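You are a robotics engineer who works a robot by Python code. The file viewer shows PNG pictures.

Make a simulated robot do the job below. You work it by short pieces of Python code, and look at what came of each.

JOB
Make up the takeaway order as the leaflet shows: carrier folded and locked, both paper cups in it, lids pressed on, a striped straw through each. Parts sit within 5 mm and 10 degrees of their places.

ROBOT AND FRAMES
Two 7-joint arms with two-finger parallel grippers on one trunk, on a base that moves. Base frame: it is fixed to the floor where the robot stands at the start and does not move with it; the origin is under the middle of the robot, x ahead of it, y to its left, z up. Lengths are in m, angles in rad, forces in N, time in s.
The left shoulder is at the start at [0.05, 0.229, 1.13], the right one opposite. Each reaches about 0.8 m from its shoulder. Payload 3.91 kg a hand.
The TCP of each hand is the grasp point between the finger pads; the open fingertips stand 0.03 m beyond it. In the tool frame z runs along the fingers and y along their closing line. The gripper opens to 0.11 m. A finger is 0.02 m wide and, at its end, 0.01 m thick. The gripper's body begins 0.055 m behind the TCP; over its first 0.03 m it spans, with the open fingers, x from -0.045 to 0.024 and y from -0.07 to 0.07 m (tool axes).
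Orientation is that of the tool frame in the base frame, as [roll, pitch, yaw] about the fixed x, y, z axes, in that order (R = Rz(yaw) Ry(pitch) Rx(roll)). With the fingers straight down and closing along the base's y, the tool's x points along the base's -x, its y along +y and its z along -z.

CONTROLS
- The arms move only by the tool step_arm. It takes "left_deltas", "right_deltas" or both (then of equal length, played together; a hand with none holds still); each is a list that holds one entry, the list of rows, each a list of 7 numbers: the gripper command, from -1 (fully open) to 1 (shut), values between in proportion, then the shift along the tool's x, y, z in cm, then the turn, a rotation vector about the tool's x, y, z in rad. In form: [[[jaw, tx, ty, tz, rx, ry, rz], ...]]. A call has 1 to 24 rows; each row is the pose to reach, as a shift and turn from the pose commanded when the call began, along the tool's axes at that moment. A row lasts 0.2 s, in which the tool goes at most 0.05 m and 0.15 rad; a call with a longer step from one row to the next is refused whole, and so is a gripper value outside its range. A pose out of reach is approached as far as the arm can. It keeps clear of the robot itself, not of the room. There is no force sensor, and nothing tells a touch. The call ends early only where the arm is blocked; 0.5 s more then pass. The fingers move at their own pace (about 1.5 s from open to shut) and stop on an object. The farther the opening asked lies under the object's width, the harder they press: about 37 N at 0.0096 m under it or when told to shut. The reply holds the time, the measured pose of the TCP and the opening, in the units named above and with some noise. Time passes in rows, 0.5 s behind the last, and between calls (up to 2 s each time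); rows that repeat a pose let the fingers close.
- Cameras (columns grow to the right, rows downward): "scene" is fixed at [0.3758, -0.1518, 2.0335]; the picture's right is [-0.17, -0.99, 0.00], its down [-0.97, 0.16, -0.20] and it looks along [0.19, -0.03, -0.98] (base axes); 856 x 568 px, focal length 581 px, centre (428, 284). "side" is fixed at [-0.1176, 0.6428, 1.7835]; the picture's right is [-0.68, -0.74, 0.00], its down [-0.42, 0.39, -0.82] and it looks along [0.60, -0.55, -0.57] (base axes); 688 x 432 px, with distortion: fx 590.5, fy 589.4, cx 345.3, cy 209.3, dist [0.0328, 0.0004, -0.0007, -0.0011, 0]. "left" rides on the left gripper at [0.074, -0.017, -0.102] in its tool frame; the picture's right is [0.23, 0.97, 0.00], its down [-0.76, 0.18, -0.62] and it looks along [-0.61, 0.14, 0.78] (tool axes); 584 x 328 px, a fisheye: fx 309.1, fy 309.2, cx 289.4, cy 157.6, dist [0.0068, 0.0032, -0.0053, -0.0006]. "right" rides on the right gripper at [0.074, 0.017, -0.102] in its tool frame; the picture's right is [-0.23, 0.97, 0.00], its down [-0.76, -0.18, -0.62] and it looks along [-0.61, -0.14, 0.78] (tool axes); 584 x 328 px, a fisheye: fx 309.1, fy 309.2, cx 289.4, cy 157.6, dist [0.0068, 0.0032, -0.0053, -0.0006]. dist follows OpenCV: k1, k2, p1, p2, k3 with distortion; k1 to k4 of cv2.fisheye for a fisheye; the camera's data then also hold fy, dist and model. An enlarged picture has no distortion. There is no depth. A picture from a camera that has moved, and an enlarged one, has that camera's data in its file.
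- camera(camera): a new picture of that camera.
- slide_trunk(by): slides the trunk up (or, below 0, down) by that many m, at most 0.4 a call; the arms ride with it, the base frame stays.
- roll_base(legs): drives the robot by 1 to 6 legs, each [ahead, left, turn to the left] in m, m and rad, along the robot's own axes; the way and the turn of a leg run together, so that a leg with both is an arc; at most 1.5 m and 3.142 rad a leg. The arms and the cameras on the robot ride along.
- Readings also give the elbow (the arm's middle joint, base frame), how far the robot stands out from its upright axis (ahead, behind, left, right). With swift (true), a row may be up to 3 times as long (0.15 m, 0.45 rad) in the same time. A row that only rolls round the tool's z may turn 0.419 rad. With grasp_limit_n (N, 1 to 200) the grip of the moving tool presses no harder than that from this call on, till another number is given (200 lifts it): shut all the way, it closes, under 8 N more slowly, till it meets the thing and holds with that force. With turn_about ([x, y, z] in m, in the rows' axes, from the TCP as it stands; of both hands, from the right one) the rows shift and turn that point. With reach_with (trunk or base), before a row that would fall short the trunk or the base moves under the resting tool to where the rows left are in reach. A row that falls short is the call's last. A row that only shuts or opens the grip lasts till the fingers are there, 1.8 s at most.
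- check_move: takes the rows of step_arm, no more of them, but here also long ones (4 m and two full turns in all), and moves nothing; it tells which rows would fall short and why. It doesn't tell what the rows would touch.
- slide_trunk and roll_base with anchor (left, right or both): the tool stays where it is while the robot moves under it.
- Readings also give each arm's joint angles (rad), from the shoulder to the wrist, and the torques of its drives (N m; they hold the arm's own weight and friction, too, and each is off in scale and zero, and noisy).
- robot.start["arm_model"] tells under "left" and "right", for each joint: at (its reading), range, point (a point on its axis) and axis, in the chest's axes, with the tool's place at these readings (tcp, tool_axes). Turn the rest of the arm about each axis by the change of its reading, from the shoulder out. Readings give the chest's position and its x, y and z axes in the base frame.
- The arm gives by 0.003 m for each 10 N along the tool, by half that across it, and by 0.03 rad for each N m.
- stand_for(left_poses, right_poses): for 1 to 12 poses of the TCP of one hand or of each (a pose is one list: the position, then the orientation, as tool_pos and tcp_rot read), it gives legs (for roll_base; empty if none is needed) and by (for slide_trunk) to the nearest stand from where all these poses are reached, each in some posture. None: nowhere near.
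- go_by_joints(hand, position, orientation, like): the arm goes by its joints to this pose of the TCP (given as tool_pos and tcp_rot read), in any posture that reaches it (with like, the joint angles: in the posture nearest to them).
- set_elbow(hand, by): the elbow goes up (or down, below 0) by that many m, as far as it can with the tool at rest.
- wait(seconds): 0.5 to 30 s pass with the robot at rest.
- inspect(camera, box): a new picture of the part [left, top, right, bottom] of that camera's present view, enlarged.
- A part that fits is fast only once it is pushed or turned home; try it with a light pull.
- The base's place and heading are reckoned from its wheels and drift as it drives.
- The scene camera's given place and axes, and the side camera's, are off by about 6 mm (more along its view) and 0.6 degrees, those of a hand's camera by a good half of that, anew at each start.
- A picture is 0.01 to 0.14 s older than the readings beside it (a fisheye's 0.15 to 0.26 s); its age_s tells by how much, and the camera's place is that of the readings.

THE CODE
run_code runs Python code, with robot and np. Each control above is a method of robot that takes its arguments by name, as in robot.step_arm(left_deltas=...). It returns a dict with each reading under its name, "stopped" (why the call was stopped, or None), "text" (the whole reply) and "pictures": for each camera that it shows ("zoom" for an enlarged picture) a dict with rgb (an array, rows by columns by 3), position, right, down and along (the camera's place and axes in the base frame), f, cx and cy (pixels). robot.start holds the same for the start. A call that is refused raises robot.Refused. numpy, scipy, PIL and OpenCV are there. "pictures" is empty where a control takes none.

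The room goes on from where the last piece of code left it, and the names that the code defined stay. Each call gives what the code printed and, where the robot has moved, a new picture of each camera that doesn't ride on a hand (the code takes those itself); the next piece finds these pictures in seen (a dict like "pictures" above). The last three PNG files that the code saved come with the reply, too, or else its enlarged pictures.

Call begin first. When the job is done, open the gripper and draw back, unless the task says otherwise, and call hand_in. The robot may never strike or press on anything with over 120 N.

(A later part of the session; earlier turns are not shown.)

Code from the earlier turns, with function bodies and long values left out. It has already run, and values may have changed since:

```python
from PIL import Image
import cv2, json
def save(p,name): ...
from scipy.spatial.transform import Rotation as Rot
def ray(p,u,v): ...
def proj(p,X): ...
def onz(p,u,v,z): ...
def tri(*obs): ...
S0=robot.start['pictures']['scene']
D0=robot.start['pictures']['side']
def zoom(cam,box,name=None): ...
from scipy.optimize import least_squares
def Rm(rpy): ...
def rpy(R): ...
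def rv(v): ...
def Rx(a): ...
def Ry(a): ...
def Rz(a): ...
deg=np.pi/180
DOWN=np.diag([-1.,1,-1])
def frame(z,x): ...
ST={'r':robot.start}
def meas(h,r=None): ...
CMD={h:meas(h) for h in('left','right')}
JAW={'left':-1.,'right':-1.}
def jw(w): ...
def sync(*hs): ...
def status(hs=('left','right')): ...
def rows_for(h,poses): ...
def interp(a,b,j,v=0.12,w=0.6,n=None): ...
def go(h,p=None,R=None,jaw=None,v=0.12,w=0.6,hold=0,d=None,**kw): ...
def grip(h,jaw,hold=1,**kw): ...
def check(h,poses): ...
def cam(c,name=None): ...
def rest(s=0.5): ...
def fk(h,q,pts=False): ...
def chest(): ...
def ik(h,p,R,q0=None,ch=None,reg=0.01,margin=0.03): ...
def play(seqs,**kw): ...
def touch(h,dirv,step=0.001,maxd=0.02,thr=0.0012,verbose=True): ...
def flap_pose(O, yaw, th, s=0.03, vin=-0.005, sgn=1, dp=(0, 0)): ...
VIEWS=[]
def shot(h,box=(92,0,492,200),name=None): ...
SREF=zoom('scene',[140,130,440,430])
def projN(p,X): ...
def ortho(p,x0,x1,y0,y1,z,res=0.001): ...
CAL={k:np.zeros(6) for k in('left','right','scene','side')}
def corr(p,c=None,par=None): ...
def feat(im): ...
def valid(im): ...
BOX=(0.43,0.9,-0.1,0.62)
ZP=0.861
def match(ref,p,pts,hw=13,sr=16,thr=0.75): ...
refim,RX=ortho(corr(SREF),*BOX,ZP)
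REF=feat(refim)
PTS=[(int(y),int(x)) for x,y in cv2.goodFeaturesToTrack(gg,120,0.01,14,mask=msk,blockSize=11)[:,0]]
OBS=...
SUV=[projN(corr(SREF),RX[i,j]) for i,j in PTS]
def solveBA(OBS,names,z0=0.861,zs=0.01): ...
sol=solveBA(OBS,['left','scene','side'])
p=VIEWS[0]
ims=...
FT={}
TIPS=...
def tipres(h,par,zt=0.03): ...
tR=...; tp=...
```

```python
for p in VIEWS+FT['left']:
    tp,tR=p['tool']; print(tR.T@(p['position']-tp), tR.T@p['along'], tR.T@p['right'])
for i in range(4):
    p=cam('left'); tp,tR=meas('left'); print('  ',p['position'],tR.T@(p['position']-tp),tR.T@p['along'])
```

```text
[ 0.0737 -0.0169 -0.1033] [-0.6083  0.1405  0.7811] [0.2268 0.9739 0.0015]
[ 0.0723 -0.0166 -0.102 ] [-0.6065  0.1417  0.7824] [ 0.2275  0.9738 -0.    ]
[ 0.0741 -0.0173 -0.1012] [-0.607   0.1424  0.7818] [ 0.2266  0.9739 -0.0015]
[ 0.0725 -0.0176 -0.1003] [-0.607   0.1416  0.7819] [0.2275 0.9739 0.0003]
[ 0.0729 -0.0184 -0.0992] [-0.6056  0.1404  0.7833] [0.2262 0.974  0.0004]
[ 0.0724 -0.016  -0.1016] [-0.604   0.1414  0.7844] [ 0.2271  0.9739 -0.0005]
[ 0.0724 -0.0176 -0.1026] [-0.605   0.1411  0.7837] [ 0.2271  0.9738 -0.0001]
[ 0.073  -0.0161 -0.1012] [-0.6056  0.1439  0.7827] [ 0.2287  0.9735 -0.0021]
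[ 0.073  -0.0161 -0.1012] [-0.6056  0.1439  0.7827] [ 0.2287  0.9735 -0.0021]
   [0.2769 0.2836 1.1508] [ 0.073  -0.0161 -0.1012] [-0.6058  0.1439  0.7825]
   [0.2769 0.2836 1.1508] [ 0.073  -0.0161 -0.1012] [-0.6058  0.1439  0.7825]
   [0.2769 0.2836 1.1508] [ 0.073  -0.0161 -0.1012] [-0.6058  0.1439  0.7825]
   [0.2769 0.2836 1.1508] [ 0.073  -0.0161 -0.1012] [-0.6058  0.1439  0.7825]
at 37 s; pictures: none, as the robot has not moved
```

```python
def solveBA(OBS,names,z0=0.861,zs=0.002,tipw=0.3):
    def f(x):
        par={n:x[6*i:6*i+6] for i,n in enumerate(names)}; cache={}; zp=z0+x[-1]
        def cc(p):
            if id(p) not in cache: c=p.get('hand') or p['cam']; cache[id(p)]=corr(p,c,par.get(c,CAL[c]))
            return cache[id(p)]
        s=cc(SREF); res=[]
        for p,k,uv in OBS:
            a=onz(s,*SUV[k],zp); b=onz(cc(p),*uv,zp); res+=list((a-b)[:2]*1000/0.7)
        pr=[np.r_[par[n][:3]/(0.004 if n in('left','right') else 0.006),par[n][3:]/(0.006 if n in('left','right') else 0.01)] for n in names]
        for n in names:
            if n in TIPS: pr.append((tipres(n,par[n])-np.array([t[3][:2] for t in TIPS[n]])*[0.97,1]).ravel()*1000/tipw)
        return np.r_[res,np.concatenate(pr),x[-1]/zs]
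    s=least_squares(f,np.r_[np.concatenate([CAL[n] for n in names]),0],loss='soft_l1',x_scale=0.003)
    r=f(s.x)[:2*len(OBS)]*0.7; print('median abs mm',np.median(np.abs(r)),'90%',np.percentile(np.abs(r),90),len(r),'z',z0+s.x[-1])
    r=r.reshape(-1,2); ids=np.array([id(o[0]) for o in OBS])
    print([np.median(r[ids==i],0).round(1).tolist() for i in dict.fromkeys(ids)])
    return {n:s.x[6*i:6*i+6] for i,n in enumerate(names)}
solA=solveBA(OBS,['left','scene','side']); print(solA); print(tipres('left',solA['left'])*1000)
import copy
def tooly(p):
    q=dict(p); tp,tR=p['tool']; q['position']=tp+tR@np.array([0.073,-0.017,-0.1015])
    A=np.column_stack([p['right'],p['down'],p['along']]); N=frame([-0.6065,0.1416,0.7824],[0.2272,0.9739,0]); B=tR@N
    q['right'],q['down'],q['along']=B.T; return q
mp={id(p):tooly(p) for p in VIEWS}
OBS2=[(mp.get(id(p),p),k,uv) for p,k,uv in OBS]
solB=solveBA(OBS2,['left','scene','side']); print(solB); print(tipres('left',solB['left'])*1000)
```

```text
median abs mm 0.44482097408687915 90% 1.402338053992819 600 z 0.8569562196062214
[[-0.2, 0.2], [-0.4, -0.0], [0.4, -0.1], [-0.3, -0.5], [0.0, 0.2], [0.5, -0.7], [-0.2, 0.8], [-0.0, 0.1]]
{'left': array([-0.007 ,  0.0006,  0.0055, -0.0002,  0.0003,  0.0014]), 'scene': array([ 0.0113, -0.0059,  0.0265,  0.0002,  0.0133,  0.0013]), 'side': array([ 0.0005,  0.0057,  0.0066, -0.003 ,  0.0018, -0.0036])}
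[[ 10.353  -54.9354]
 [ -8.7212 -54.8918]
 [  9.9735  56.3713]
 [ -9.454   56.3536]]
median abs mm 0.43253980244241375 90% 1.441665787515568 600 z 0.861347453142045
[[0.2, 0.3], [0.1, -0.8], [-0.0, 0.0], [-0.1, -0.1], [-0.3, -0.5], [-0.1, 1.0], [0.7, 0.3], [0.0, -0.1]]
{'left': array([-0.0068, -0.0002,  0.005 , -0.001 , -0.005 , -0.0114]), 'scene': array([-0.0025,  0.0003,  0.0122, -0.0031, -0.003 ,  0.0125]), 'side': array([-0.0017, -0.0129,  0.0007,  0.0002, -0.0004,  0.0117])}
[[  8.9879 -55.0954]
 [-10.2656 -54.8363]
 [ 10.003   56.9619]
 [ -9.6212  57.2547]]
at 37 s; pictures: none, as the robot has not moved
```

```python
NOM={'left':(np.array([0.073,-0.017,-0.1015]),frame([-0.6065,0.1416,0.7824],[0.2272,0.9739,0])),
     'right':(np.array([0.073,0.017,-0.1015]),frame([-0.6065,-0.1416,0.7824],[-0.2272,0.9739,0]))}
def axes(p): return np.column_stack([p['right'],p['down'],p['along']])
def blend(p,base,a):
    q=dict(p); tp,tR=p['tool']; c,N=NOM[p['hand']]
    q['position']=(1-a)*p['position']+a*(tp+tR@c)
    dR=rv(a*Rot.from_matrix(tR@N@base.T).as_rotvec())
    q['right'],q['down'],q['along']=(dR@axes(p)).T; return q
FT0=copy.deepcopy(FT); baseFT={h:axes(cam(h)) for h in FT}
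FT={h:[blend(p,baseFT[h],1.0) for p in FT0[h]] for h in FT0}
for a in (0,0.5,1):
    mp={id(p):blend(p,axes(p),a) for p in VIEWS}
    s_=solveBA([(mp.get(id(p),p),k,uv) for p,k,uv in OBS],['left','scene','side'],tipw=0.1); print(a,s_); print((tipres('left',s_['left'])*1000).ravel())
    if a==0.5: solH=s_
    if a==1: sol1=s_
```

```text
median abs mm 0.45693826576209684 90% 1.4278180367769207 600 z 0.8574722425413168
[[-0.3, 0.2], [-0.4, -0.2], [0.4, -0.0], [-0.1, -0.6], [-0.0, 0.3], [0.5, -1.1], [-0.1, 0.7], [-0.0, 0.1]]
0 {'left': array([-0.0074,  0.0016,  0.0059,  0.0032,  0.0003,  0.0008]), 'scene': array([ 0.0134, -0.0016,  0.0242, -0.0026,  0.0143,  0.0022]), 'side': array([ 0.0022,  0.0032,  0.0028, -0.0032,  0.0012, -0.0024])}
[  9.8711 -55.537   -9.2278 -55.5138   9.6503  55.5475  -9.713   55.5187]
median abs mm 0.41188921142791546 90% 1.290938913869208 600 z 0.8595717935704339
[[-0.2, 0.3], [-0.1, -0.5], [0.2, 0.1], [-0.1, -0.2], [-0.3, -0.2], [0.3, -0.1], [0.4, 0.7], [-0.0, -0.0]]
0.5 {'left': array([-0.0071,  0.001 ,  0.0061,  0.0014, -0.003 , -0.0038]), 'scene': array([ 0.0028,  0.0007,  0.0149, -0.003 ,  0.0035,  0.0058]), 'side': array([ 0.0019, -0.0053,  0.0001, -0.0011,  0.0002,  0.0036])}
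[  9.5445 -55.6089  -9.5844 -55.5175   9.7472  55.5464  -9.6776  55.6431]
median abs mm 0.45348280321899637 90% 1.4700570127289954 600 z 0.8613168756888688
[[0.2, 0.3], [0.2, -0.8], [-0.0, 0.1], [0.0, -0.0], [-0.6, -0.7], [0.0, 0.7], [0.9, 0.5], [0.1, -0.1]]
1 {'left': array([-0.0068,  0.0005,  0.0062, -0.    , -0.0061, -0.0087]), 'scene': array([-0.0048,  0.0027,  0.0072, -0.0036, -0.0049,  0.01  ]), 'side': array([ 0.0011, -0.0142, -0.0024,  0.0012, -0.0008,  0.0101])}
[  9.2522 -55.6702  -9.9075 -55.5029   9.9331  55.5468  -9.5475  55.7747]
at 37 s; pictures: none, as the robot has not moved
```

```python
CAL.update(solH)
s=least_squares(lambda x:np.r_[(tipres('right',x)-np.array([t[3][:2] for t in TIPS['right']])*[0.97,1]).ravel()*1000/0.15,x[:3]/0.004,x[3:]/0.005],np.zeros(6),x_scale=0.003)
CAL['right']=s.x; print(s.x,(tipres('right',s.x)*1000).ravel())
def hshot(h,box=(92,0,492,200),name=None,raw=False):
    base=axes(cam(h)); p=blend(shot(h,box,name),base,0.5)
    return p if raw else corr(p)
def fz(c,box,name=None):
    p=dict(zoom(c,box,name)); p['cam']=c; return corr(p)
def fzat(c,X,half=40,name=None):
    b=corr(dict(S0 if c=='scene' else D0,cam=c)); u,v=proj(b,X)
    return fz(c,[u-half*1.5,v-half,u+half*1.5,v+half],name)
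Sc=corr(SREF); ZT=0.860
for n,(u,v) in dict(FL=(272,179),FR=(476,150),NL=(297,478),NR=(513,445),hL=(333,263.5),hR=(433.5,248)).items(): print(n,onz(Sc,u,v,0.862))
S0c=corr(dict(S0,cam='scene')); D0c=corr(dict(D0,cam='side'))
print('edge',onz(S0c,0,449,ZT),onz(S0c,694,308,ZT))
r=robot.roll_base(legs=[[0.11,0.1,0]]); ST['r']=r; print(r['text']); 
```

```text
[ 0.0017  0.0023 -0.0013  0.0029  0.0021 -0.0018] [  9.6214 -55.4617  -9.6216 -55.5088   9.9244  55.5297  -9.9266  55.4375]
FL [0.8102 0.2487 0.862 ]
FR [0.8078 0.019  0.862 ]
NL [0.4759 0.2513 0.862 ]
NR [0.4739 0.0203 0.862 ]
hL [0.7027 0.1907 0.862 ]
hR [0.7026 0.0793 0.862 ]
edge [0.4163 0.6925 0.86  ] [ 0.4719 -0.7286  0.86  ]
t: 39.2
left_tool_pos: [0.4588, 0.4008, 1.0498]
left_tcp_rot: [-3.141, 0.0, -3.138]
left_gripper_width: 0.1101
left_joint angles: [1.721, 1.25, -1.325, 2.135, -1.314, 1.871, -2.211]
left_joint torques: [7.39, -1.45, 3.16, -2.02, -0.02, 0.0, -0.07]
left_elbow: [0.2726, 0.6159, 1.1471]
right_tool_pos: [0.4629, -0.1222, 1.1348]
right_tcp_rot: [-3.14, 0.0, -3.137]
right_gripper_width: 0.1101
right_joint angles: [1.876, 0.929, -1.227, 1.998, -1.124, 2.009, -1.937]
right_joint torques: [9.74, -0.82, 5.27, -2.33, 0.07, 0.02, 0.01]
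right_elbow: [0.3484, -0.3671, 1.1909]
trunk travel left (down, up): [-0.344, 0.159]
robot x, y, heading: [0.1074, 0.1002, 0.008]
stands out: [0.398, 0.295, 0.582, 0.533]
chest position: [0.109, 0.0991, 1.1243]
chest axes: [[1.0, 0.0034, -0.0002], [-0.0034, 1.0, -0.0002], [0.0002, 0.0002, 1.0]]
at 39 s; pictures: scene, side
```

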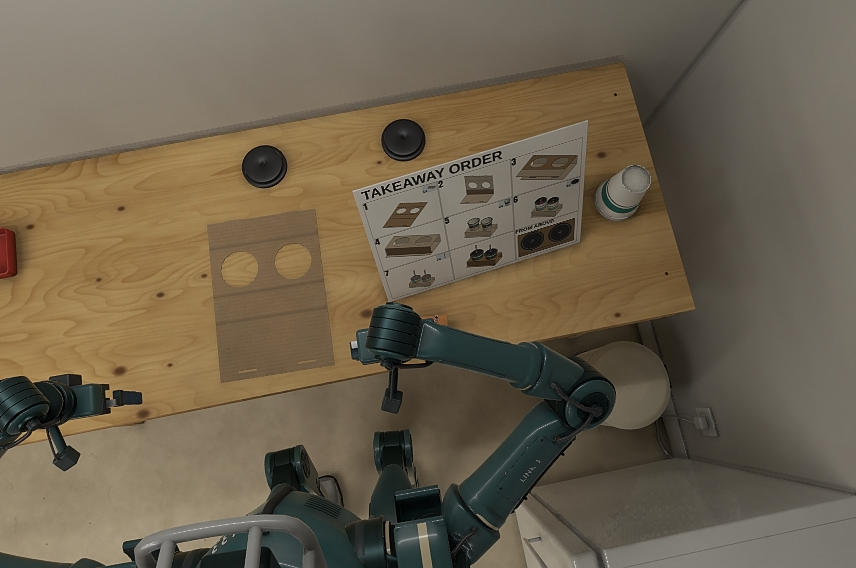

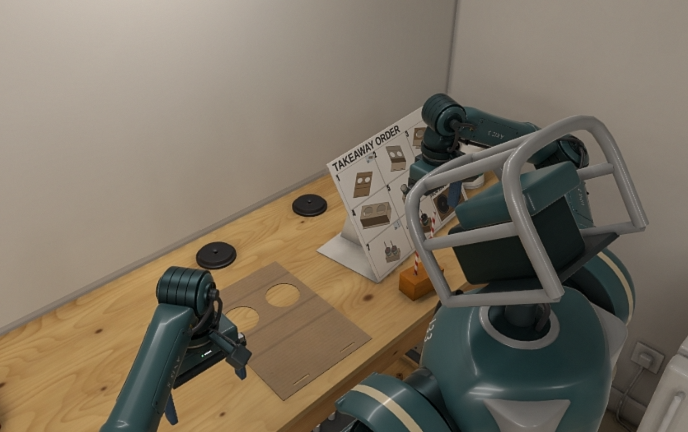

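```python
sync()
def settle(h,p,R=None,tol=0.0006,rtol=0.004,n=4,gain=0.8):
    p=np.array(p,float)
    for i in range(n):
        mp_,mR=meas(h); e=p-mp_; er=Rot.from_matrix(R@mR.T).as_rotvec() if R is not None else np.zeros(3)
        if np.linalg.norm(e)<tol and np.linalg.norm(er)<rtol: break
        go(h,CMD[h][0]+gain*e,rv(gain*er)@CMD[h][1],hold=1)
    return (p-meas(h)[0])*1000
go('left',[0.7,0.135,0.93],DOWN,jaw=jw(0.07),hold=1); print(settle('left',[0.7,0.135,0.93],DOWN)); status(['left'])
p=hshot('left',name='a.png')
for X in [[0.7027,0.1907,0.862],[0.7027,0.0793,0.862]]: print(projN(p,np.array(X)))
def overlay(p,pts,name,col=(255,0,0)):
    im=np.ascontiguousarray(np.asarray(p['rgb']).astype(np.uint8)).copy()
    for X in pts:
        u,v=projN(p,np.array(X,float))
        if abs(u)<5000 and abs(v)<5000: cv2.circle(im,(int(round(u*8)),int(round(v*8))),10,col,-1,cv2.LINE_AA,3)
    if name: Image.fromarray(im).save(name)
    return im
def circ(c,r,n=24): return [np.array(c)+r*np.array([np.cos(a),np.sin(a),0]) for a in np.linspace(0,2*np.pi,n,endpoint=False)]
overlay(p,circ([0.7027,0.1907,0.862],0.0385)+circ([0.7027,0.0793,0.862],0.0385),'a.png');
```

```text
[ 0.3 -0.5  1.3]
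left p [0.6997 0.1355 0.9287] err mm [-0.2 -0.2 -1.1] rot err [ 0.004 -0.002 -0.002] w 0.0702 q [1.546, 0.059, -1.524, 0.829, -1.62, 1.588, -2.382] tq [15.26, 0.15, 2.4, -0.28, -0.11, -0.09, -0.12]
[391.7782 308.7403]
[171.0744 260.1934]
at 45 s; pictures: scene, side, a.png
```

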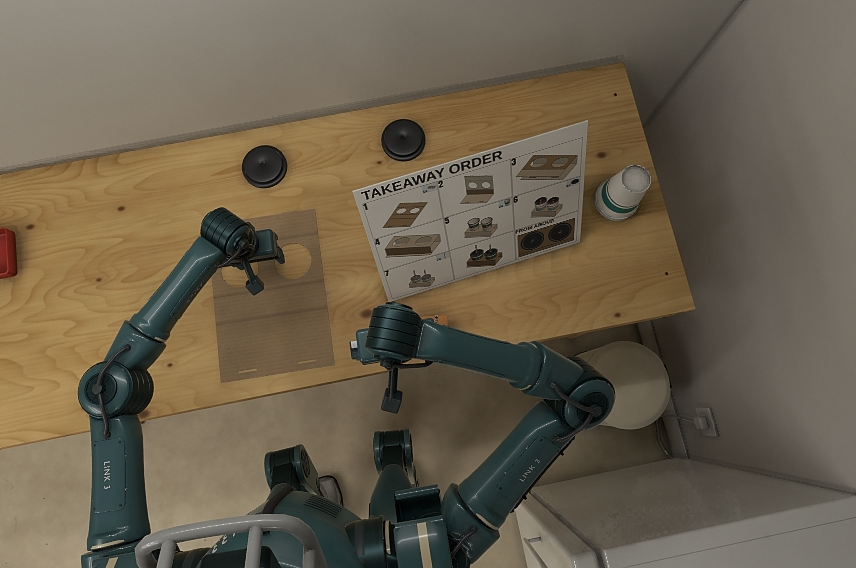

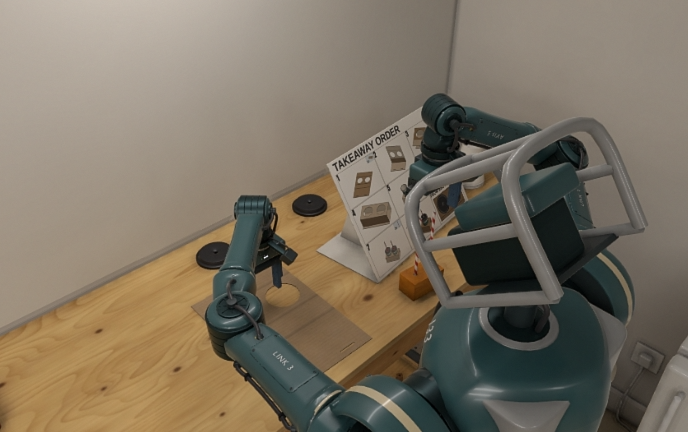

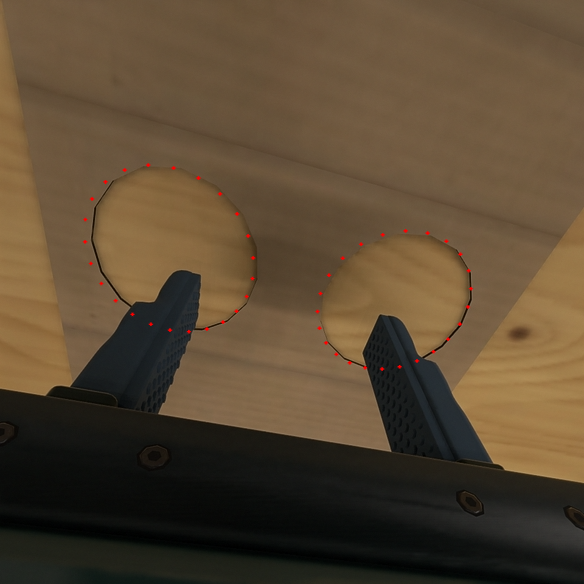

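```python
go('left',[0.7027,0.1365,0.897],DOWN,jaw=jw(0.052),v=0.05,hold=1); status(['left'])
print(touch('left',[0,0,-1],step=0.0012,maxd=0.012,thr=0.0012))
status(['left'])
p=hshot('left',(190,20,390,160),name='a.png')
```

```text
left p [0.7025 0.1365 0.8966] err mm [-0.2  0.  -0.4] rot err [ 0.001 -0.001  0.002] w 0.0522 q [1.496, 0.045, -1.545, 0.792, -1.641, 1.534, -2.396] tq [15.79, -0.96, 2.48, -0.49, -0.04, -0.02, -0.06]
[0.7014 0.1363 0.8948] -0.6 [15.28, 0.04, 2.33, -0.05, -0.04, -0.03, -0.02]
[0.7011 0.1365 0.8947] 0.5 [15.26, -0.8, 2.32, -0.62, -0.08, -0.07, -0.07]
[0.702  0.136  0.8937] 0.7 [15.4, -0.92, 2.3, -0.63, -0.09, -0.06, -0.11]
[0.702  0.1363 0.8915] -0.3 [15.02, -1.04, 2.24, -0.65, -0.07, -0.1, -0.05]
[0.7021 0.1359 0.8911] 0.5 [15.36, -0.84, 2.26, -0.69, -0.07, -0.04, -0.05]
[0.7018 0.1368 0.8911] 1.7 [15.32, -0.78, 2.34, -0.52, -0.07, -0.08, -0.05]
True
left p [0.7018 0.1368 0.8911] err mm [-0.9  0.3  1.3] rot err [ 0.001 -0.001  0.002] w 0.0522 q [1.485, 0.049, -1.55, 0.798, -1.646, 1.524, -2.393] tq [15.32, -0.78, 2.34, -0.52, -0.07, -0.08, -0.05]
at 49 s; pictures: scene, side, a.png
```

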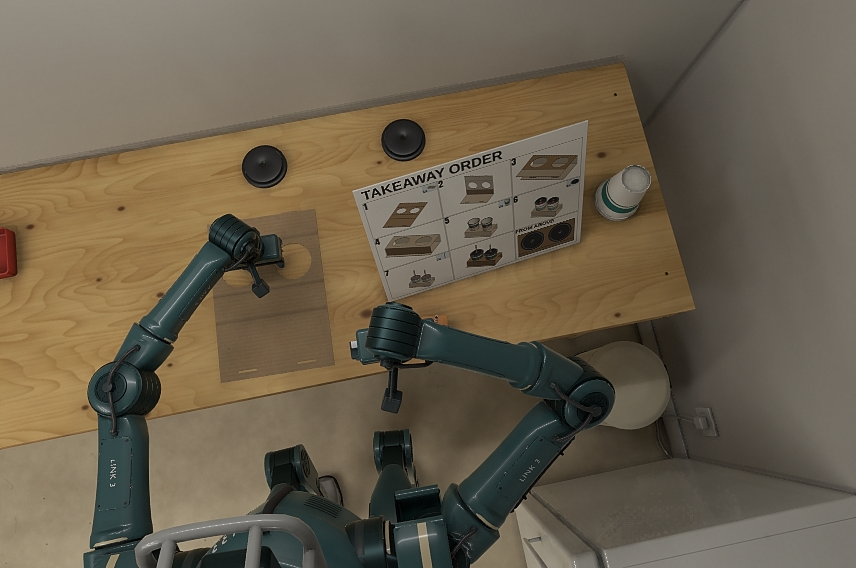

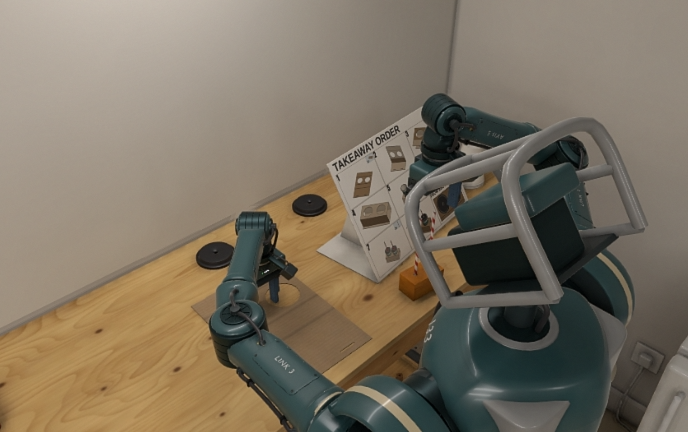

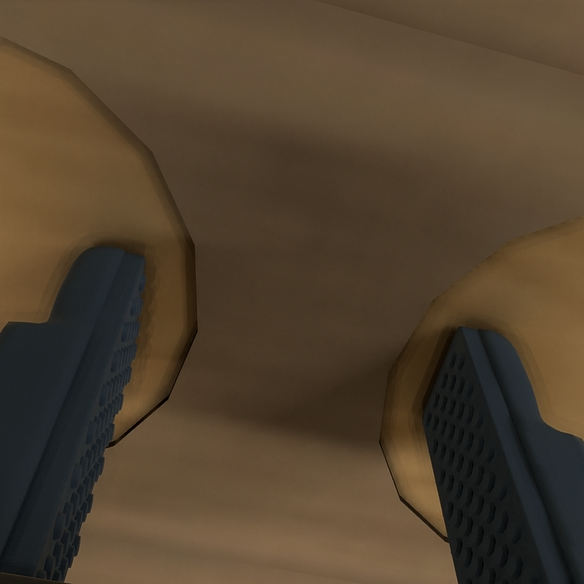

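```python
for i in range(3):
    go('left',d=[0,0,-0.001]); status(['left'])
    if meas('left')[0][2]-CMD['left'][0][2]>0.0022: break
print(grip('left',1.0,hold=4,grasp_limit_n=12)); status(['left'])
p=hshot('left',(190,20,390,160),name='a.png')
```

```text
left p [0.7018 0.1367 0.8911] err mm [-0.9  0.2  2.3] rot err [ 0.001 -0.001  0.002] w 0.0521 q [1.485, 0.049, -1.55, 0.798, -1.646, 1.524, -2.393] tq [14.14, -0.2, 2.2, -0.21, -0.1, -0.19, -0.07]
0.0371
left p [0.7019 0.1363 0.8911] err mm [-0.8 -0.2  2.3] rot err [-0.002 -0.001 -0.001] w 0.0371 q [1.485, 0.047, -1.548, 0.796, -1.646, 1.524, -2.395] tq [14.03, -0.55, 1.86, -0.25, 0.01, 0.01, -0.06]
at 52 s; pictures: scene, side, a.png
```

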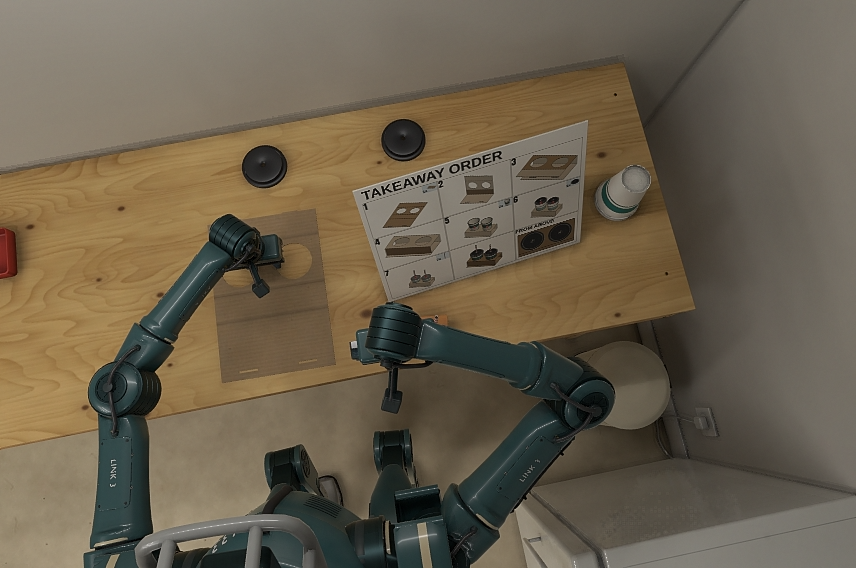

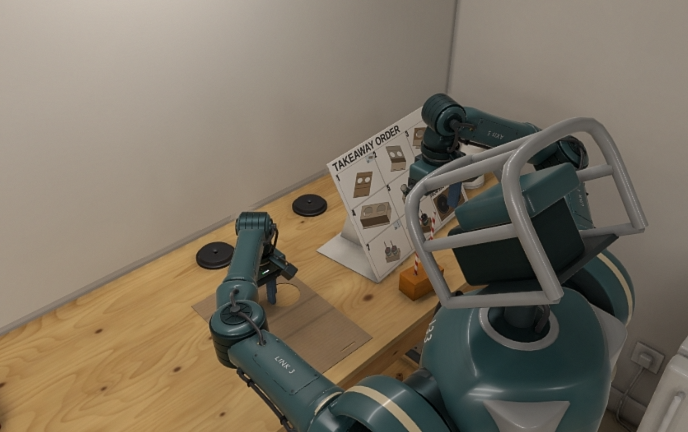

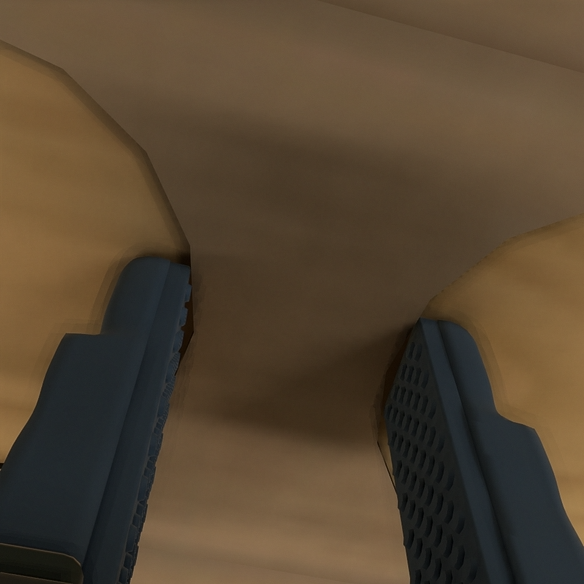

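```python
go('left',[0.7027,0.1365,0.8935],v=0.02)
go('left',[0.68,0.40,0.8935],v=0.06); status(['left'])
go('left',[0.66,0.42,0.8935],Rz(45*deg)@DOWN,w=0.3); status(['left'])
p=hshot('left',name='a.png')
```

```text
left p [0.6791 0.4006 0.8935] err mm [-0.9  0.6  0. ] rot err [-0.002 -0.001 -0.001] w 0.0371 q [1.473, 0.721, -1.531, 1.199, -1.63, 1.52, -2.667] tq [14.38, 0.08, 3.74, -0.44, -0.08, 0.05, 0.0]
left p [0.6593 0.421  0.8918] err mm [-0.7  1.  -1.7] rot err [ 0.001 -0.002 -0.002] w 0.0371 q [1.456, 0.81, -1.51, 1.297, -1.644, 1.529, -1.878] tq [13.31, 0.35, 4.17, -0.85, -0.01, 0.03, -0.09]
at 61 s; pictures: scene, side, a.png
```

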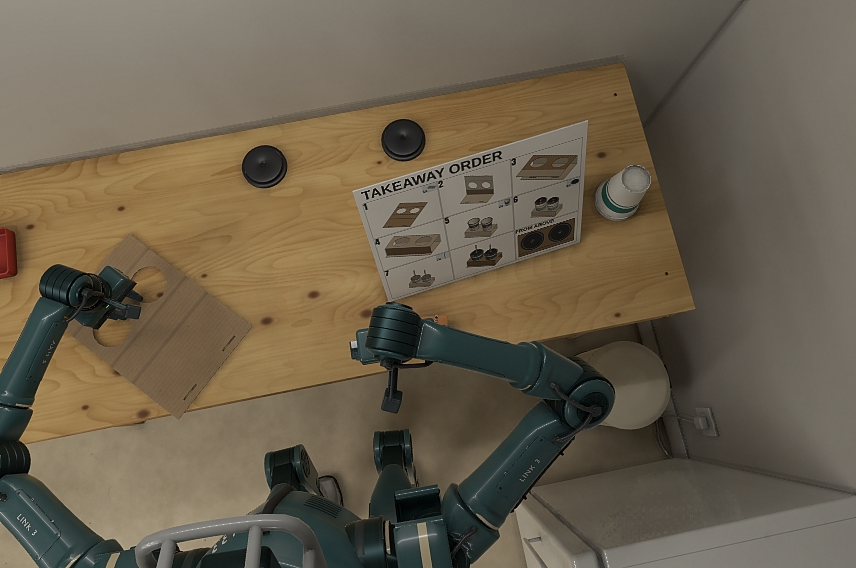

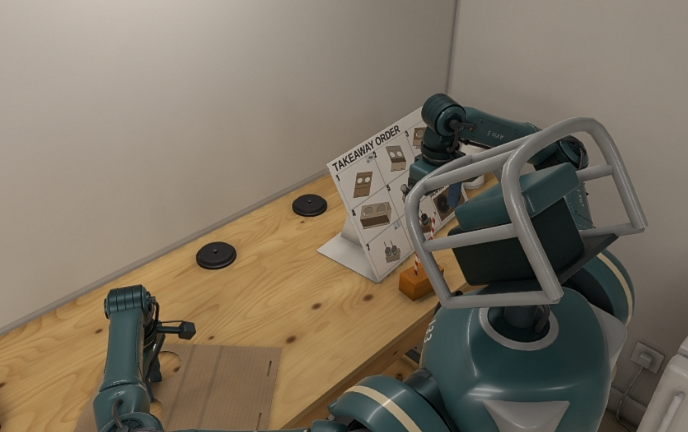

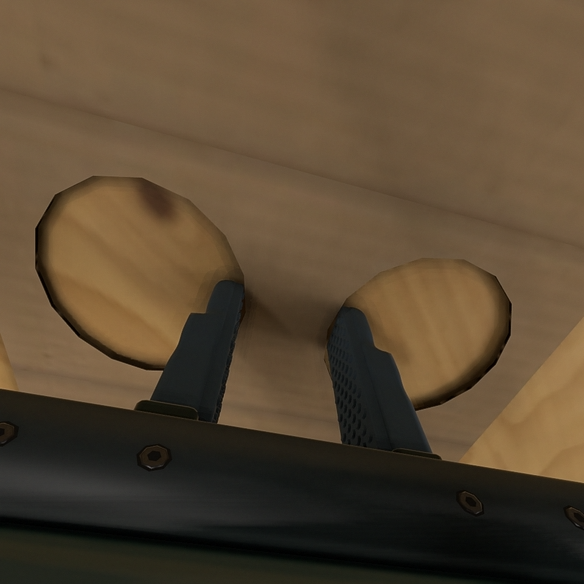

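```python
go('left',[0.62,0.42,0.894],Rz(92.2*deg)@DOWN,w=0.3)
go('left',[0.507,0.415,0.894],v=0.06,hold=1); status(['left'])
go('left',d=[0,0,-0.002],v=0.02)
grip('left',jw(0.055),hold=2)
go('left',d=[0,0,0.09],v=0.08); status(['left'])
p=hshot('left',name='a.png')
Sz=fz('scene',[60,240,320,460],'b.png')
```

```text
left p [0.5062 0.415  0.893 ] err mm [-0.8  0.  -1. ] rot err [0.005 0.002 0.004] w 0.0371 q [1.415, 1.222, -1.513, 2.014, -1.658, 1.517, -0.74] tq [8.09, 0.89, 4.02, -0.56, 0.03, -0.02, -0.13]
left p [0.5082 0.4144 0.9834] err mm [ 1.2 -0.6  1.4] rot err [0.004 0.003 0.001] w 0.0553 q [1.559, 1.21, -1.396, 2.002, -1.504, 1.726, -0.737] tq [8.31, 0.31, 4.15, -0.87, 0.08, 0.06, -0.07]
at 70 s; pictures: scene, side, a.png, b.png
```

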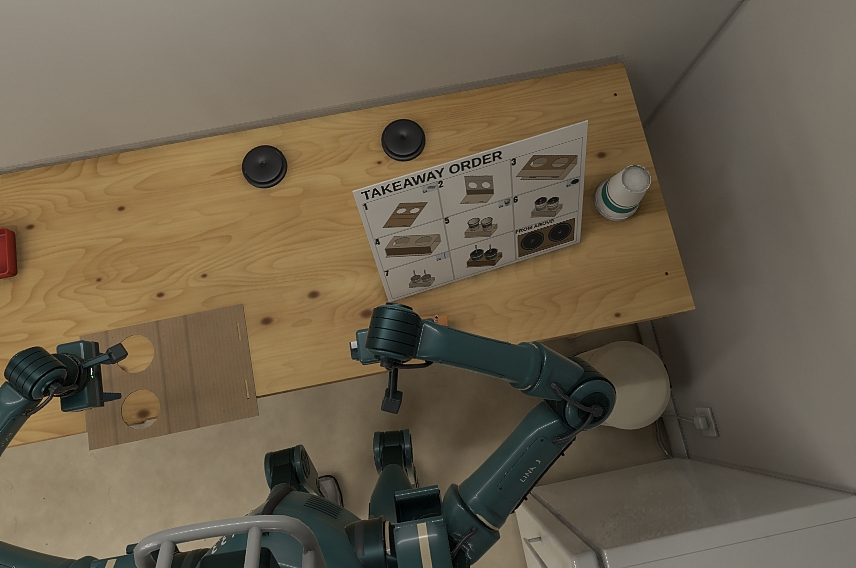

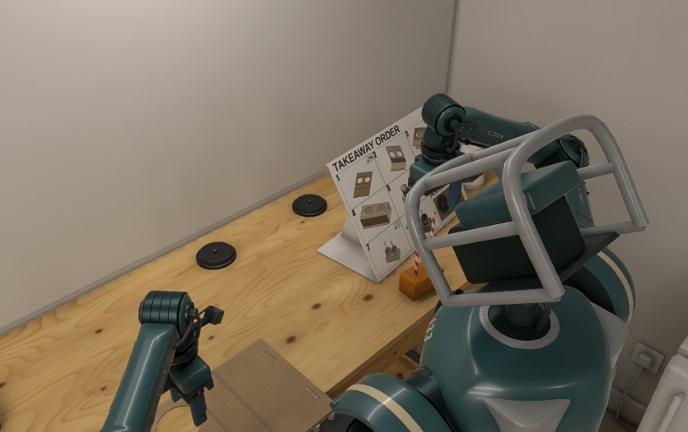

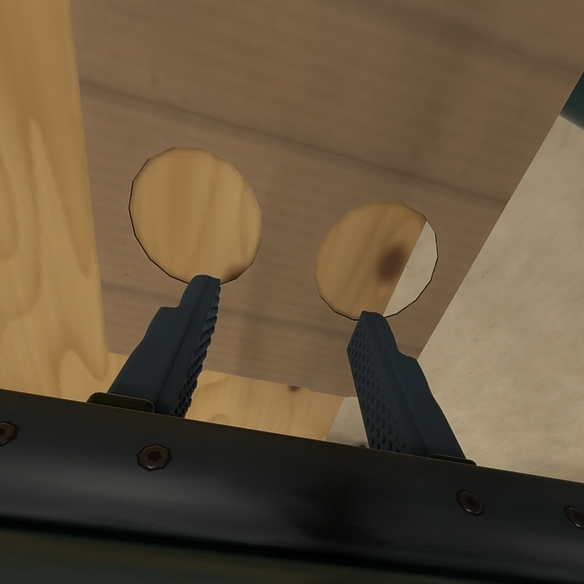

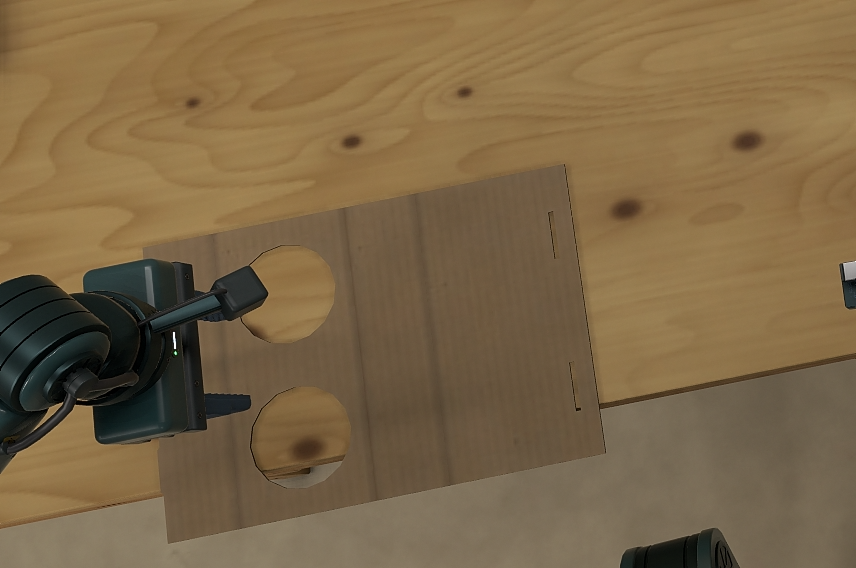

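```python
C={}
for n,(u,v) in dict(lipN=(605,453),lipF=(565,164),endN=(168,543),endF=(143,247),f1N=(450,485),f1F=(415,193),f2N=(376,500),f2F=(344,208),f3N=(241,528),f3F=(214,234)).items():
    C[n]=onz(Sz,u,v,0.862); print(n,C[n])
go('left',d=[0,0,0.06])
r=robot.slide_trunk(by=0.08); ST['r']=r
r=robot.roll_base(legs=[[-0.14,0.08,0]]); ST['r']=r; print(r['text']); sync()
```

```text
lipN [0.3993 0.1831 0.862 ]
lipF [0.6291 0.1912 0.862 ]
endN [0.3857 0.5183 0.862 ]
endF [0.6158 0.5269 0.862 ]
f1N [0.3944 0.3029 0.862 ]
f1F [0.6247 0.3114 0.862 ]
f2N [0.3922 0.3597 0.862 ]
f2F [0.6217 0.368  0.862 ]
f3N [0.3879 0.4628 0.862 ]
f3F [0.6173 0.471  0.862 ]
t: 74.4
left_tool_pos: [0.3716, 0.4957, 1.1206]
left_tcp_rot: [3.138, 0.003, -1.528]
left_gripper_width: 0.0553
left_joint angles: [1.669, 1.164, -1.337, 1.944, -1.41, 1.862, -0.726]
left_joint torques: [8.86, -1.01, 3.8, -1.46, -0.02, -0.02, -0.04]
left_elbow: [0.158, 0.687, 1.2235]
right_tool_pos: [0.3249, -0.04, 1.2159]
right_tcp_rot: [-3.14, 0.0, -3.137]
right_gripper_width: 0.1101
right_joint angles: [1.874, 0.93, -1.227, 2.0, -1.126, 2.007, -1.937]
right_joint torques: [9.57, -1.02, 5.0, -2.44, 0.0, 0.04, -0.01]
right_elbow: [0.2097, -0.2853, 1.2694]
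trunk travel left (down, up): [-0.425, 0.078]
robot x, y, heading: [-0.0284, 0.1814, 0.001]
stands out: [0.459, 0.295, 0.572, 0.534]
chest position: [-0.0284, 0.1814, 1.2052]
chest axes: [[1.0, 0.004, -0.0003], [-0.004, 1.0, 0.0001], [0.0003, -0.0001, 1.0]]
at 74 s; pictures: scene, side
```

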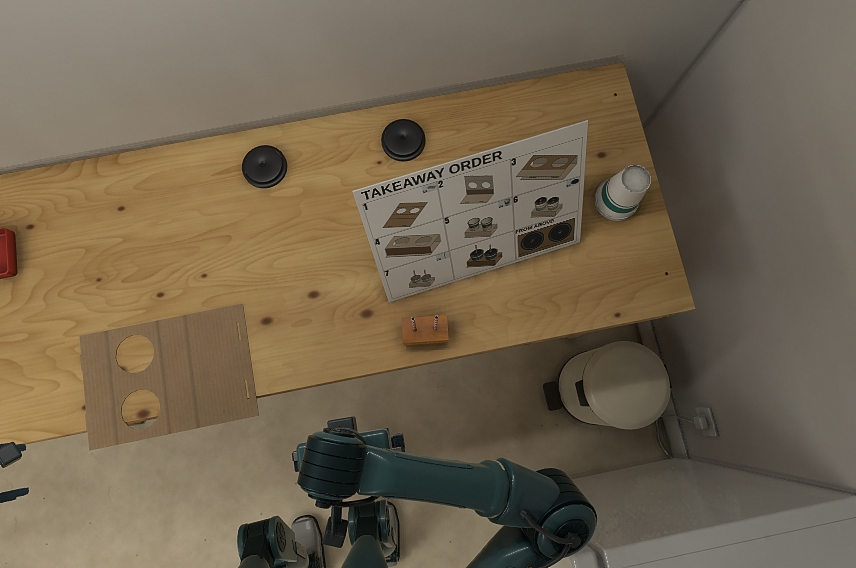

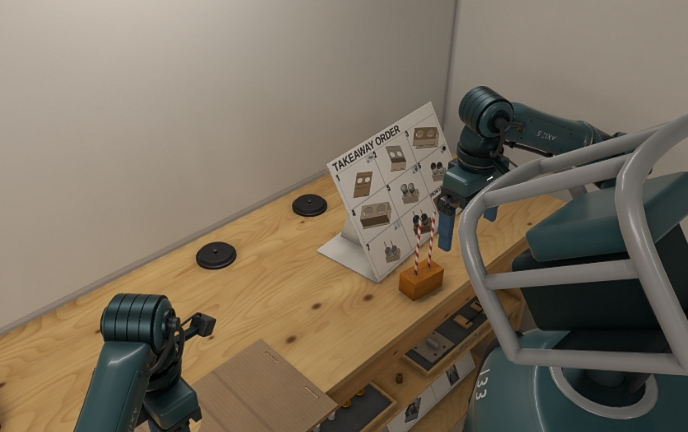

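```python
ODO=np.zeros(3)
def odo(p,o=None):
    o=ODO if o is None else o; q=dict(p); R=Rz(o[2]); c=np.array([0.5,0.2,0])
    q['position']=R@(p['position']-c)+c+np.array([o[0],o[1],0])
    for k in('right','down','along'): q[k]=R@p[k]
    return q
def fz(c,box,name=None):
    p=dict(zoom(c,box,name)); p['cam']=c; return odo(corr(p))
def fzat(c,X,half=40,name=None):
    b=odo(corr(dict(S0 if c=='scene' else D0,cam=c))); u,v=proj(b,X)
    return fz(c,[u-half*1.5,v-half,u+half*1.5,v+half],name)
def setref(box=(0.36,0.85,-0.05,0.62),px=(20,220,380,460)):
    global BOX,REFP,RX,REF,PTS
    BOX=box; REFP=fz('scene',px); im,RX=ortho(REFP,*BOX,ZP); REF=feat(im)
    msk=cv2.erode(cv2.morphologyEx(valid(im).astype(np.uint8),cv2.MORPH_CLOSE,np.ones((5,5))),np.ones((31,31)))
    PTS=[(int(y),int(x)) for x,y in cv2.goodFeaturesToTrack(np.ascontiguousarray(REF[...,0]+REF[...,1]*0.5),150,0.01,12,mask=msk,blockSize=11)[:,0]]
def offset(p,verbose=True):
    m=match(REF,p,PTS); A=np.array([RX[PTS[k]][:2] for k,_ in m]); B=np.array([onz(p,*uv,ZP)[:2] for _,uv in m])
    c=np.array([0.5,0.2])
    s=least_squares(lambda x:np.r_[((A-c)@Rz(x[2])[:2,:2].T+c+x[:2]-B).ravel()*1000,x[2]/0.01],np.zeros(3),loss='soft_l1',x_scale=0.002)
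    if verbose: print(len(m),'offset',s.x*1000,'med res',np.median(np.abs(s.fun)).round(2),'med diff',np.median(B-A,0)*1000)
    return s.x
setref()
go('left',[0.42,0.42,1.02],DOWN,jaw=-1,hold=2); rest(); pl1=hshot('left',name='a.png'); offset(pl1)
go('left',[0.45,0.32,1.0],Rz(-20*deg)@DOWN,hold=2); rest(); pl2=hshot('left'); offset(pl2)
go('left',[0.36,0.5,1.05],DOWN)
RV=[]
for P,R in [([0.44,0.2,1.03],Rz(20*deg)@DOWN),([0.47,0.2,1.0],Rz(70*deg)@Ry(-15*deg)@DOWN),([0.5,0.2,0.97],Rz(90*deg)@Ry(-35*deg)@DOWN)]:
    go('right',P,R,hold=2); rest(); RV.append(hshot('right',raw=True)); offset(corr(RV[-1])); status(['right'])
save({'rgb':np.hstack([p['rgb'] for p in RV])},'b.png')
```

```text
58 offset [-0.2094 -0.2387  1.4149] med res 0.57 med diff [-0.5084 -0.2774]
69 offset [-0.7276  0.7779  2.1371] med res 0.57 med diff [-0.9227  0.851 ]
47 offset [-2.9352 -0.0444  4.6614] med res 0.89 med diff [-3.1465  0.3851]
right p [0.4423 0.2025 1.0303] err mm [2.3 2.5 0.3] rot err [ 0.003 -0.002  0.003] w 0.1101 q [1.662, 0.164, -1.639, 1.421, -1.477, 1.529, -2.236] tq [14.62, 0.91, 6.7, -0.7, 0.08, 0.06, -0.05]
NOTE: ['right hand out of reach, approached as far as the arm can: row 8 (row 8: joint 7 at its end (1 is at the shoulder); short by 0.006 m and 0.14 rad)']
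76 offset [-1.6133 -1.0317 -0.6924] med res 1.04 med diff [-1.5178 -0.8302]
right p [0.4653 0.202  1.0061] err mm [-4.7  2.   6.1] rot err [-0.027  0.027 -0.131] w 0.1101 q [1.585, 0.278, -1.621, 1.491, -1.567, 1.299, -3.012] tq [14.96, 0.35, 6.81, -0.02, 0.0, -0.17, 0.02]
NOTE: ['right hand out of reach, approached as far as the arm can: row 1 (row 1: joint 7 at its end (1 is at the shoulder); short by 0.009 m and 0.105 rad)']
78 offset [-1.5885 -1.1178 -0.5193] med res 1.08 med diff [-1.3574 -0.96  ]
right p [0.4652 0.2021 1.0062] err mm [-34.8   2.1  36.2] rot err [-0.374  0.106 -0.471] w 0.1101 q [1.585, 0.278, -1.621, 1.491, -1.567, 1.299, -3.012] tq [14.65, 0.31, 6.89, -0.33, 0.01, -0.16, -0.06]
at 90 s; pictures: scene, side, a.png, b.png
```

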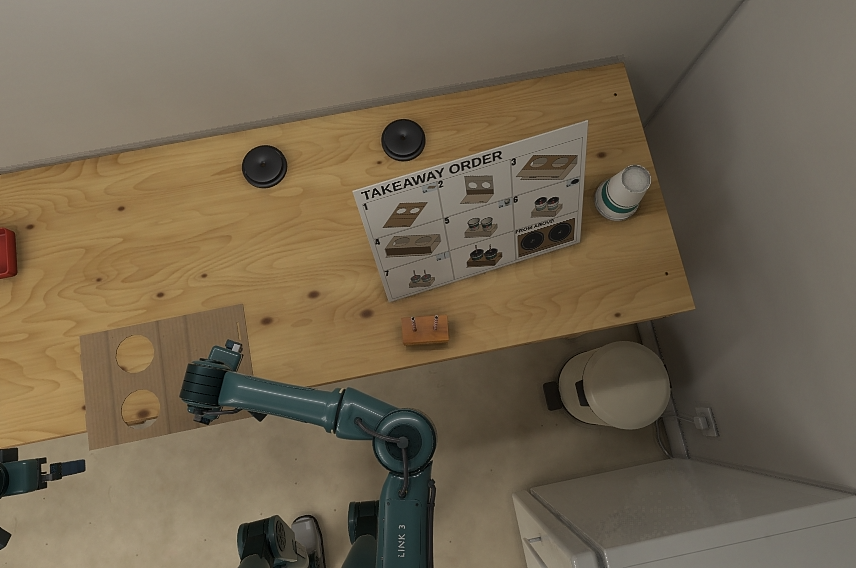

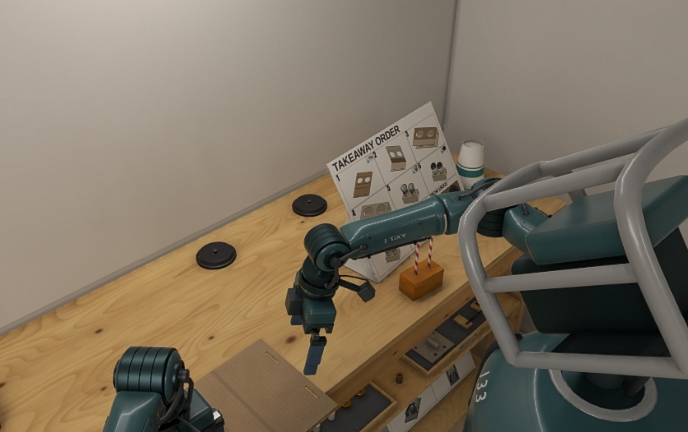

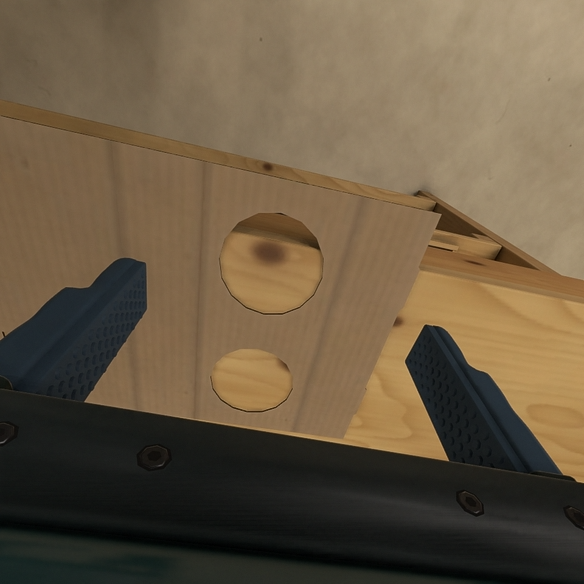

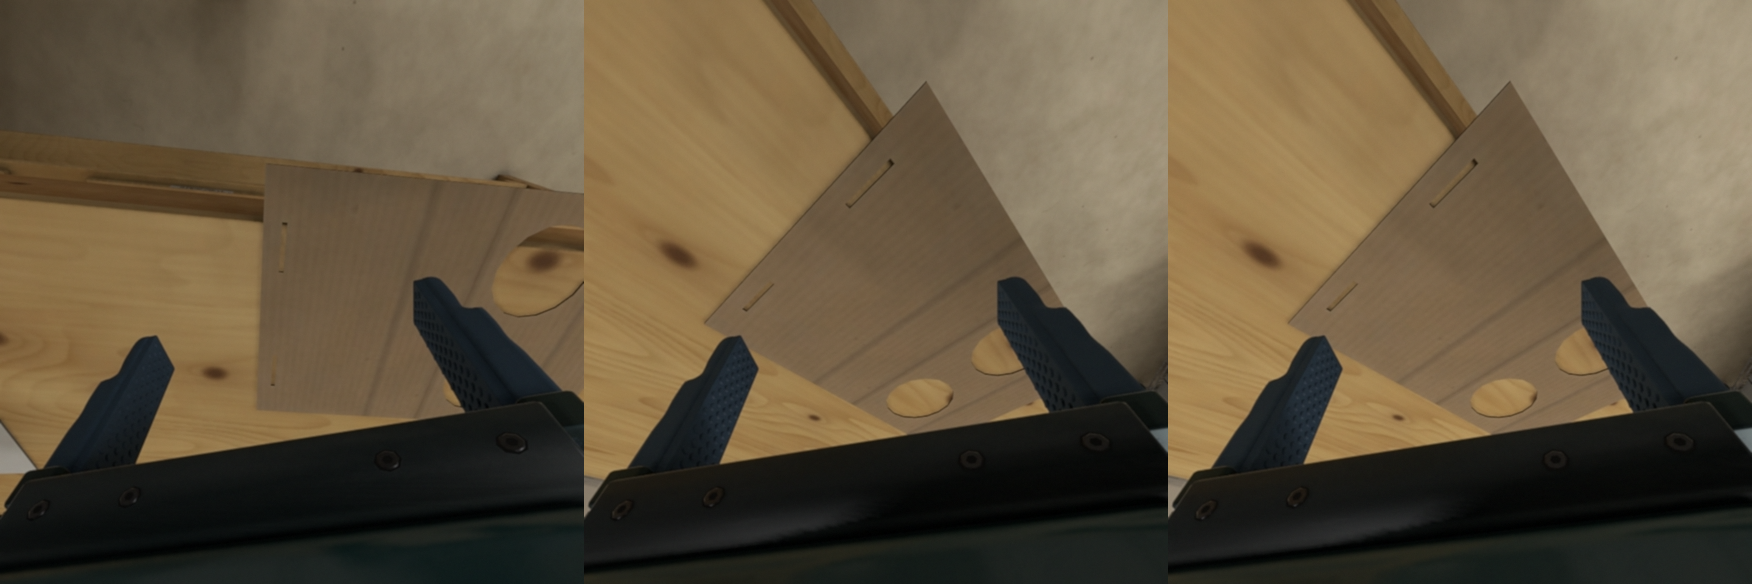

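```python
sync('right')
def play(seqs,**kw):
    n=max(len(s) for s in seqs.values())
    for h in seqs: seqs[h]=list(seqs[h])+[seqs[h][-1]]*(n-len(seqs[h]))
    i=0
    while i<n:
        k=min(24,n-i)
        for h in seqs:
            for m in range(k):
                if Rot.from_matrix(CMD[h][1].T@seqs[h][i+m][1]).magnitude()>2.8: k=min(k,m);break
        args={h+'_deltas':[rows_for(h,seqs[h][i:i+k])] for h in seqs}
        r=robot.step_arm(**args,**kw); ST['r']=r
        for h in seqs:
            p,R,j=seqs[h][i+k-1]; CMD[h]=(np.array(p,float),R); JAW[h]=j
        extra=[l for l in r['text'].split('\n') if l.strip() and 'joints allow a turn' not in l and not any(l.startswith(s) for s in('t:','left_','right_','trunk travel','robot x','stands out','chest'))]
        if extra: print('NOTE:',extra)
        if r['stopped'] or any('out of reach' in e or 'short by' in e for e in extra):
            print('STOPPED:',r['stopped']); sync(*seqs.keys()); raise RuntimeError('stopped')
        i+=k
    return r
YAW=0.0378
U=np.array([-np.sin(YAW),np.cos(YAW),0]); V=np.array([np.cos(YAW),np.sin(YAW),0]); W=np.array([0,0,1.])
O=np.array([0.3985,0.1835,0.8618])
for n in C: print(n,((C[n]-O)@U*1000).round(1),((C[n]-O)@V*1000).round(1))
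def press_pose(u,v,t,h=0.0):
    z=np.cos(t)*U-np.sin(t)*W; x=np.sin(t)*U+np.cos(t)*W
    c=O+u*U+v*V+(0.0007+h)*W
    return c-0.03*z+0.01*x,frame(z,x)
go('right',[0.44,0.15,1.03],DOWN)
go('right',[0.46,0.15,1.02],Rz(-88*deg)@DOWN)
P,R=press_pose(0.06,0.12,50*deg,0.04)
print(check('right',[(P,R),press_pose(0.06,0.12,50*deg),press_pose(0.003,0.115,45*deg)]))
go('right',P,R,jaw=jw(0.06),hold=1); status(['right'])
pr=hshot('right',name='a.png')
```

```text
lipN -0.5 0.7
lipF -1.0 230.7
endN 335.0 -0.1
endF 334.9 230.1
f1N 119.5 0.4
f1F 119.3 230.9
f2N 176.4 0.4
f2F 176.0 230.0
f3N 279.5 -0.0
f3F 279.0 229.5
every row is in reach
right p [0.5165 0.2357 0.9297] err mm [-0.1 -0.7 -2.2] rot err [-0.     0.004  0.002] w 0.0599 q [1.257, 0.239, -1.456, 1.101, -1.309, 0.993, -0.939] tq [15.87, 0.24, 6.04, 1.72, 0.3, -0.41, -0.01]
at 97 s; pictures: scene, side, a.png
```

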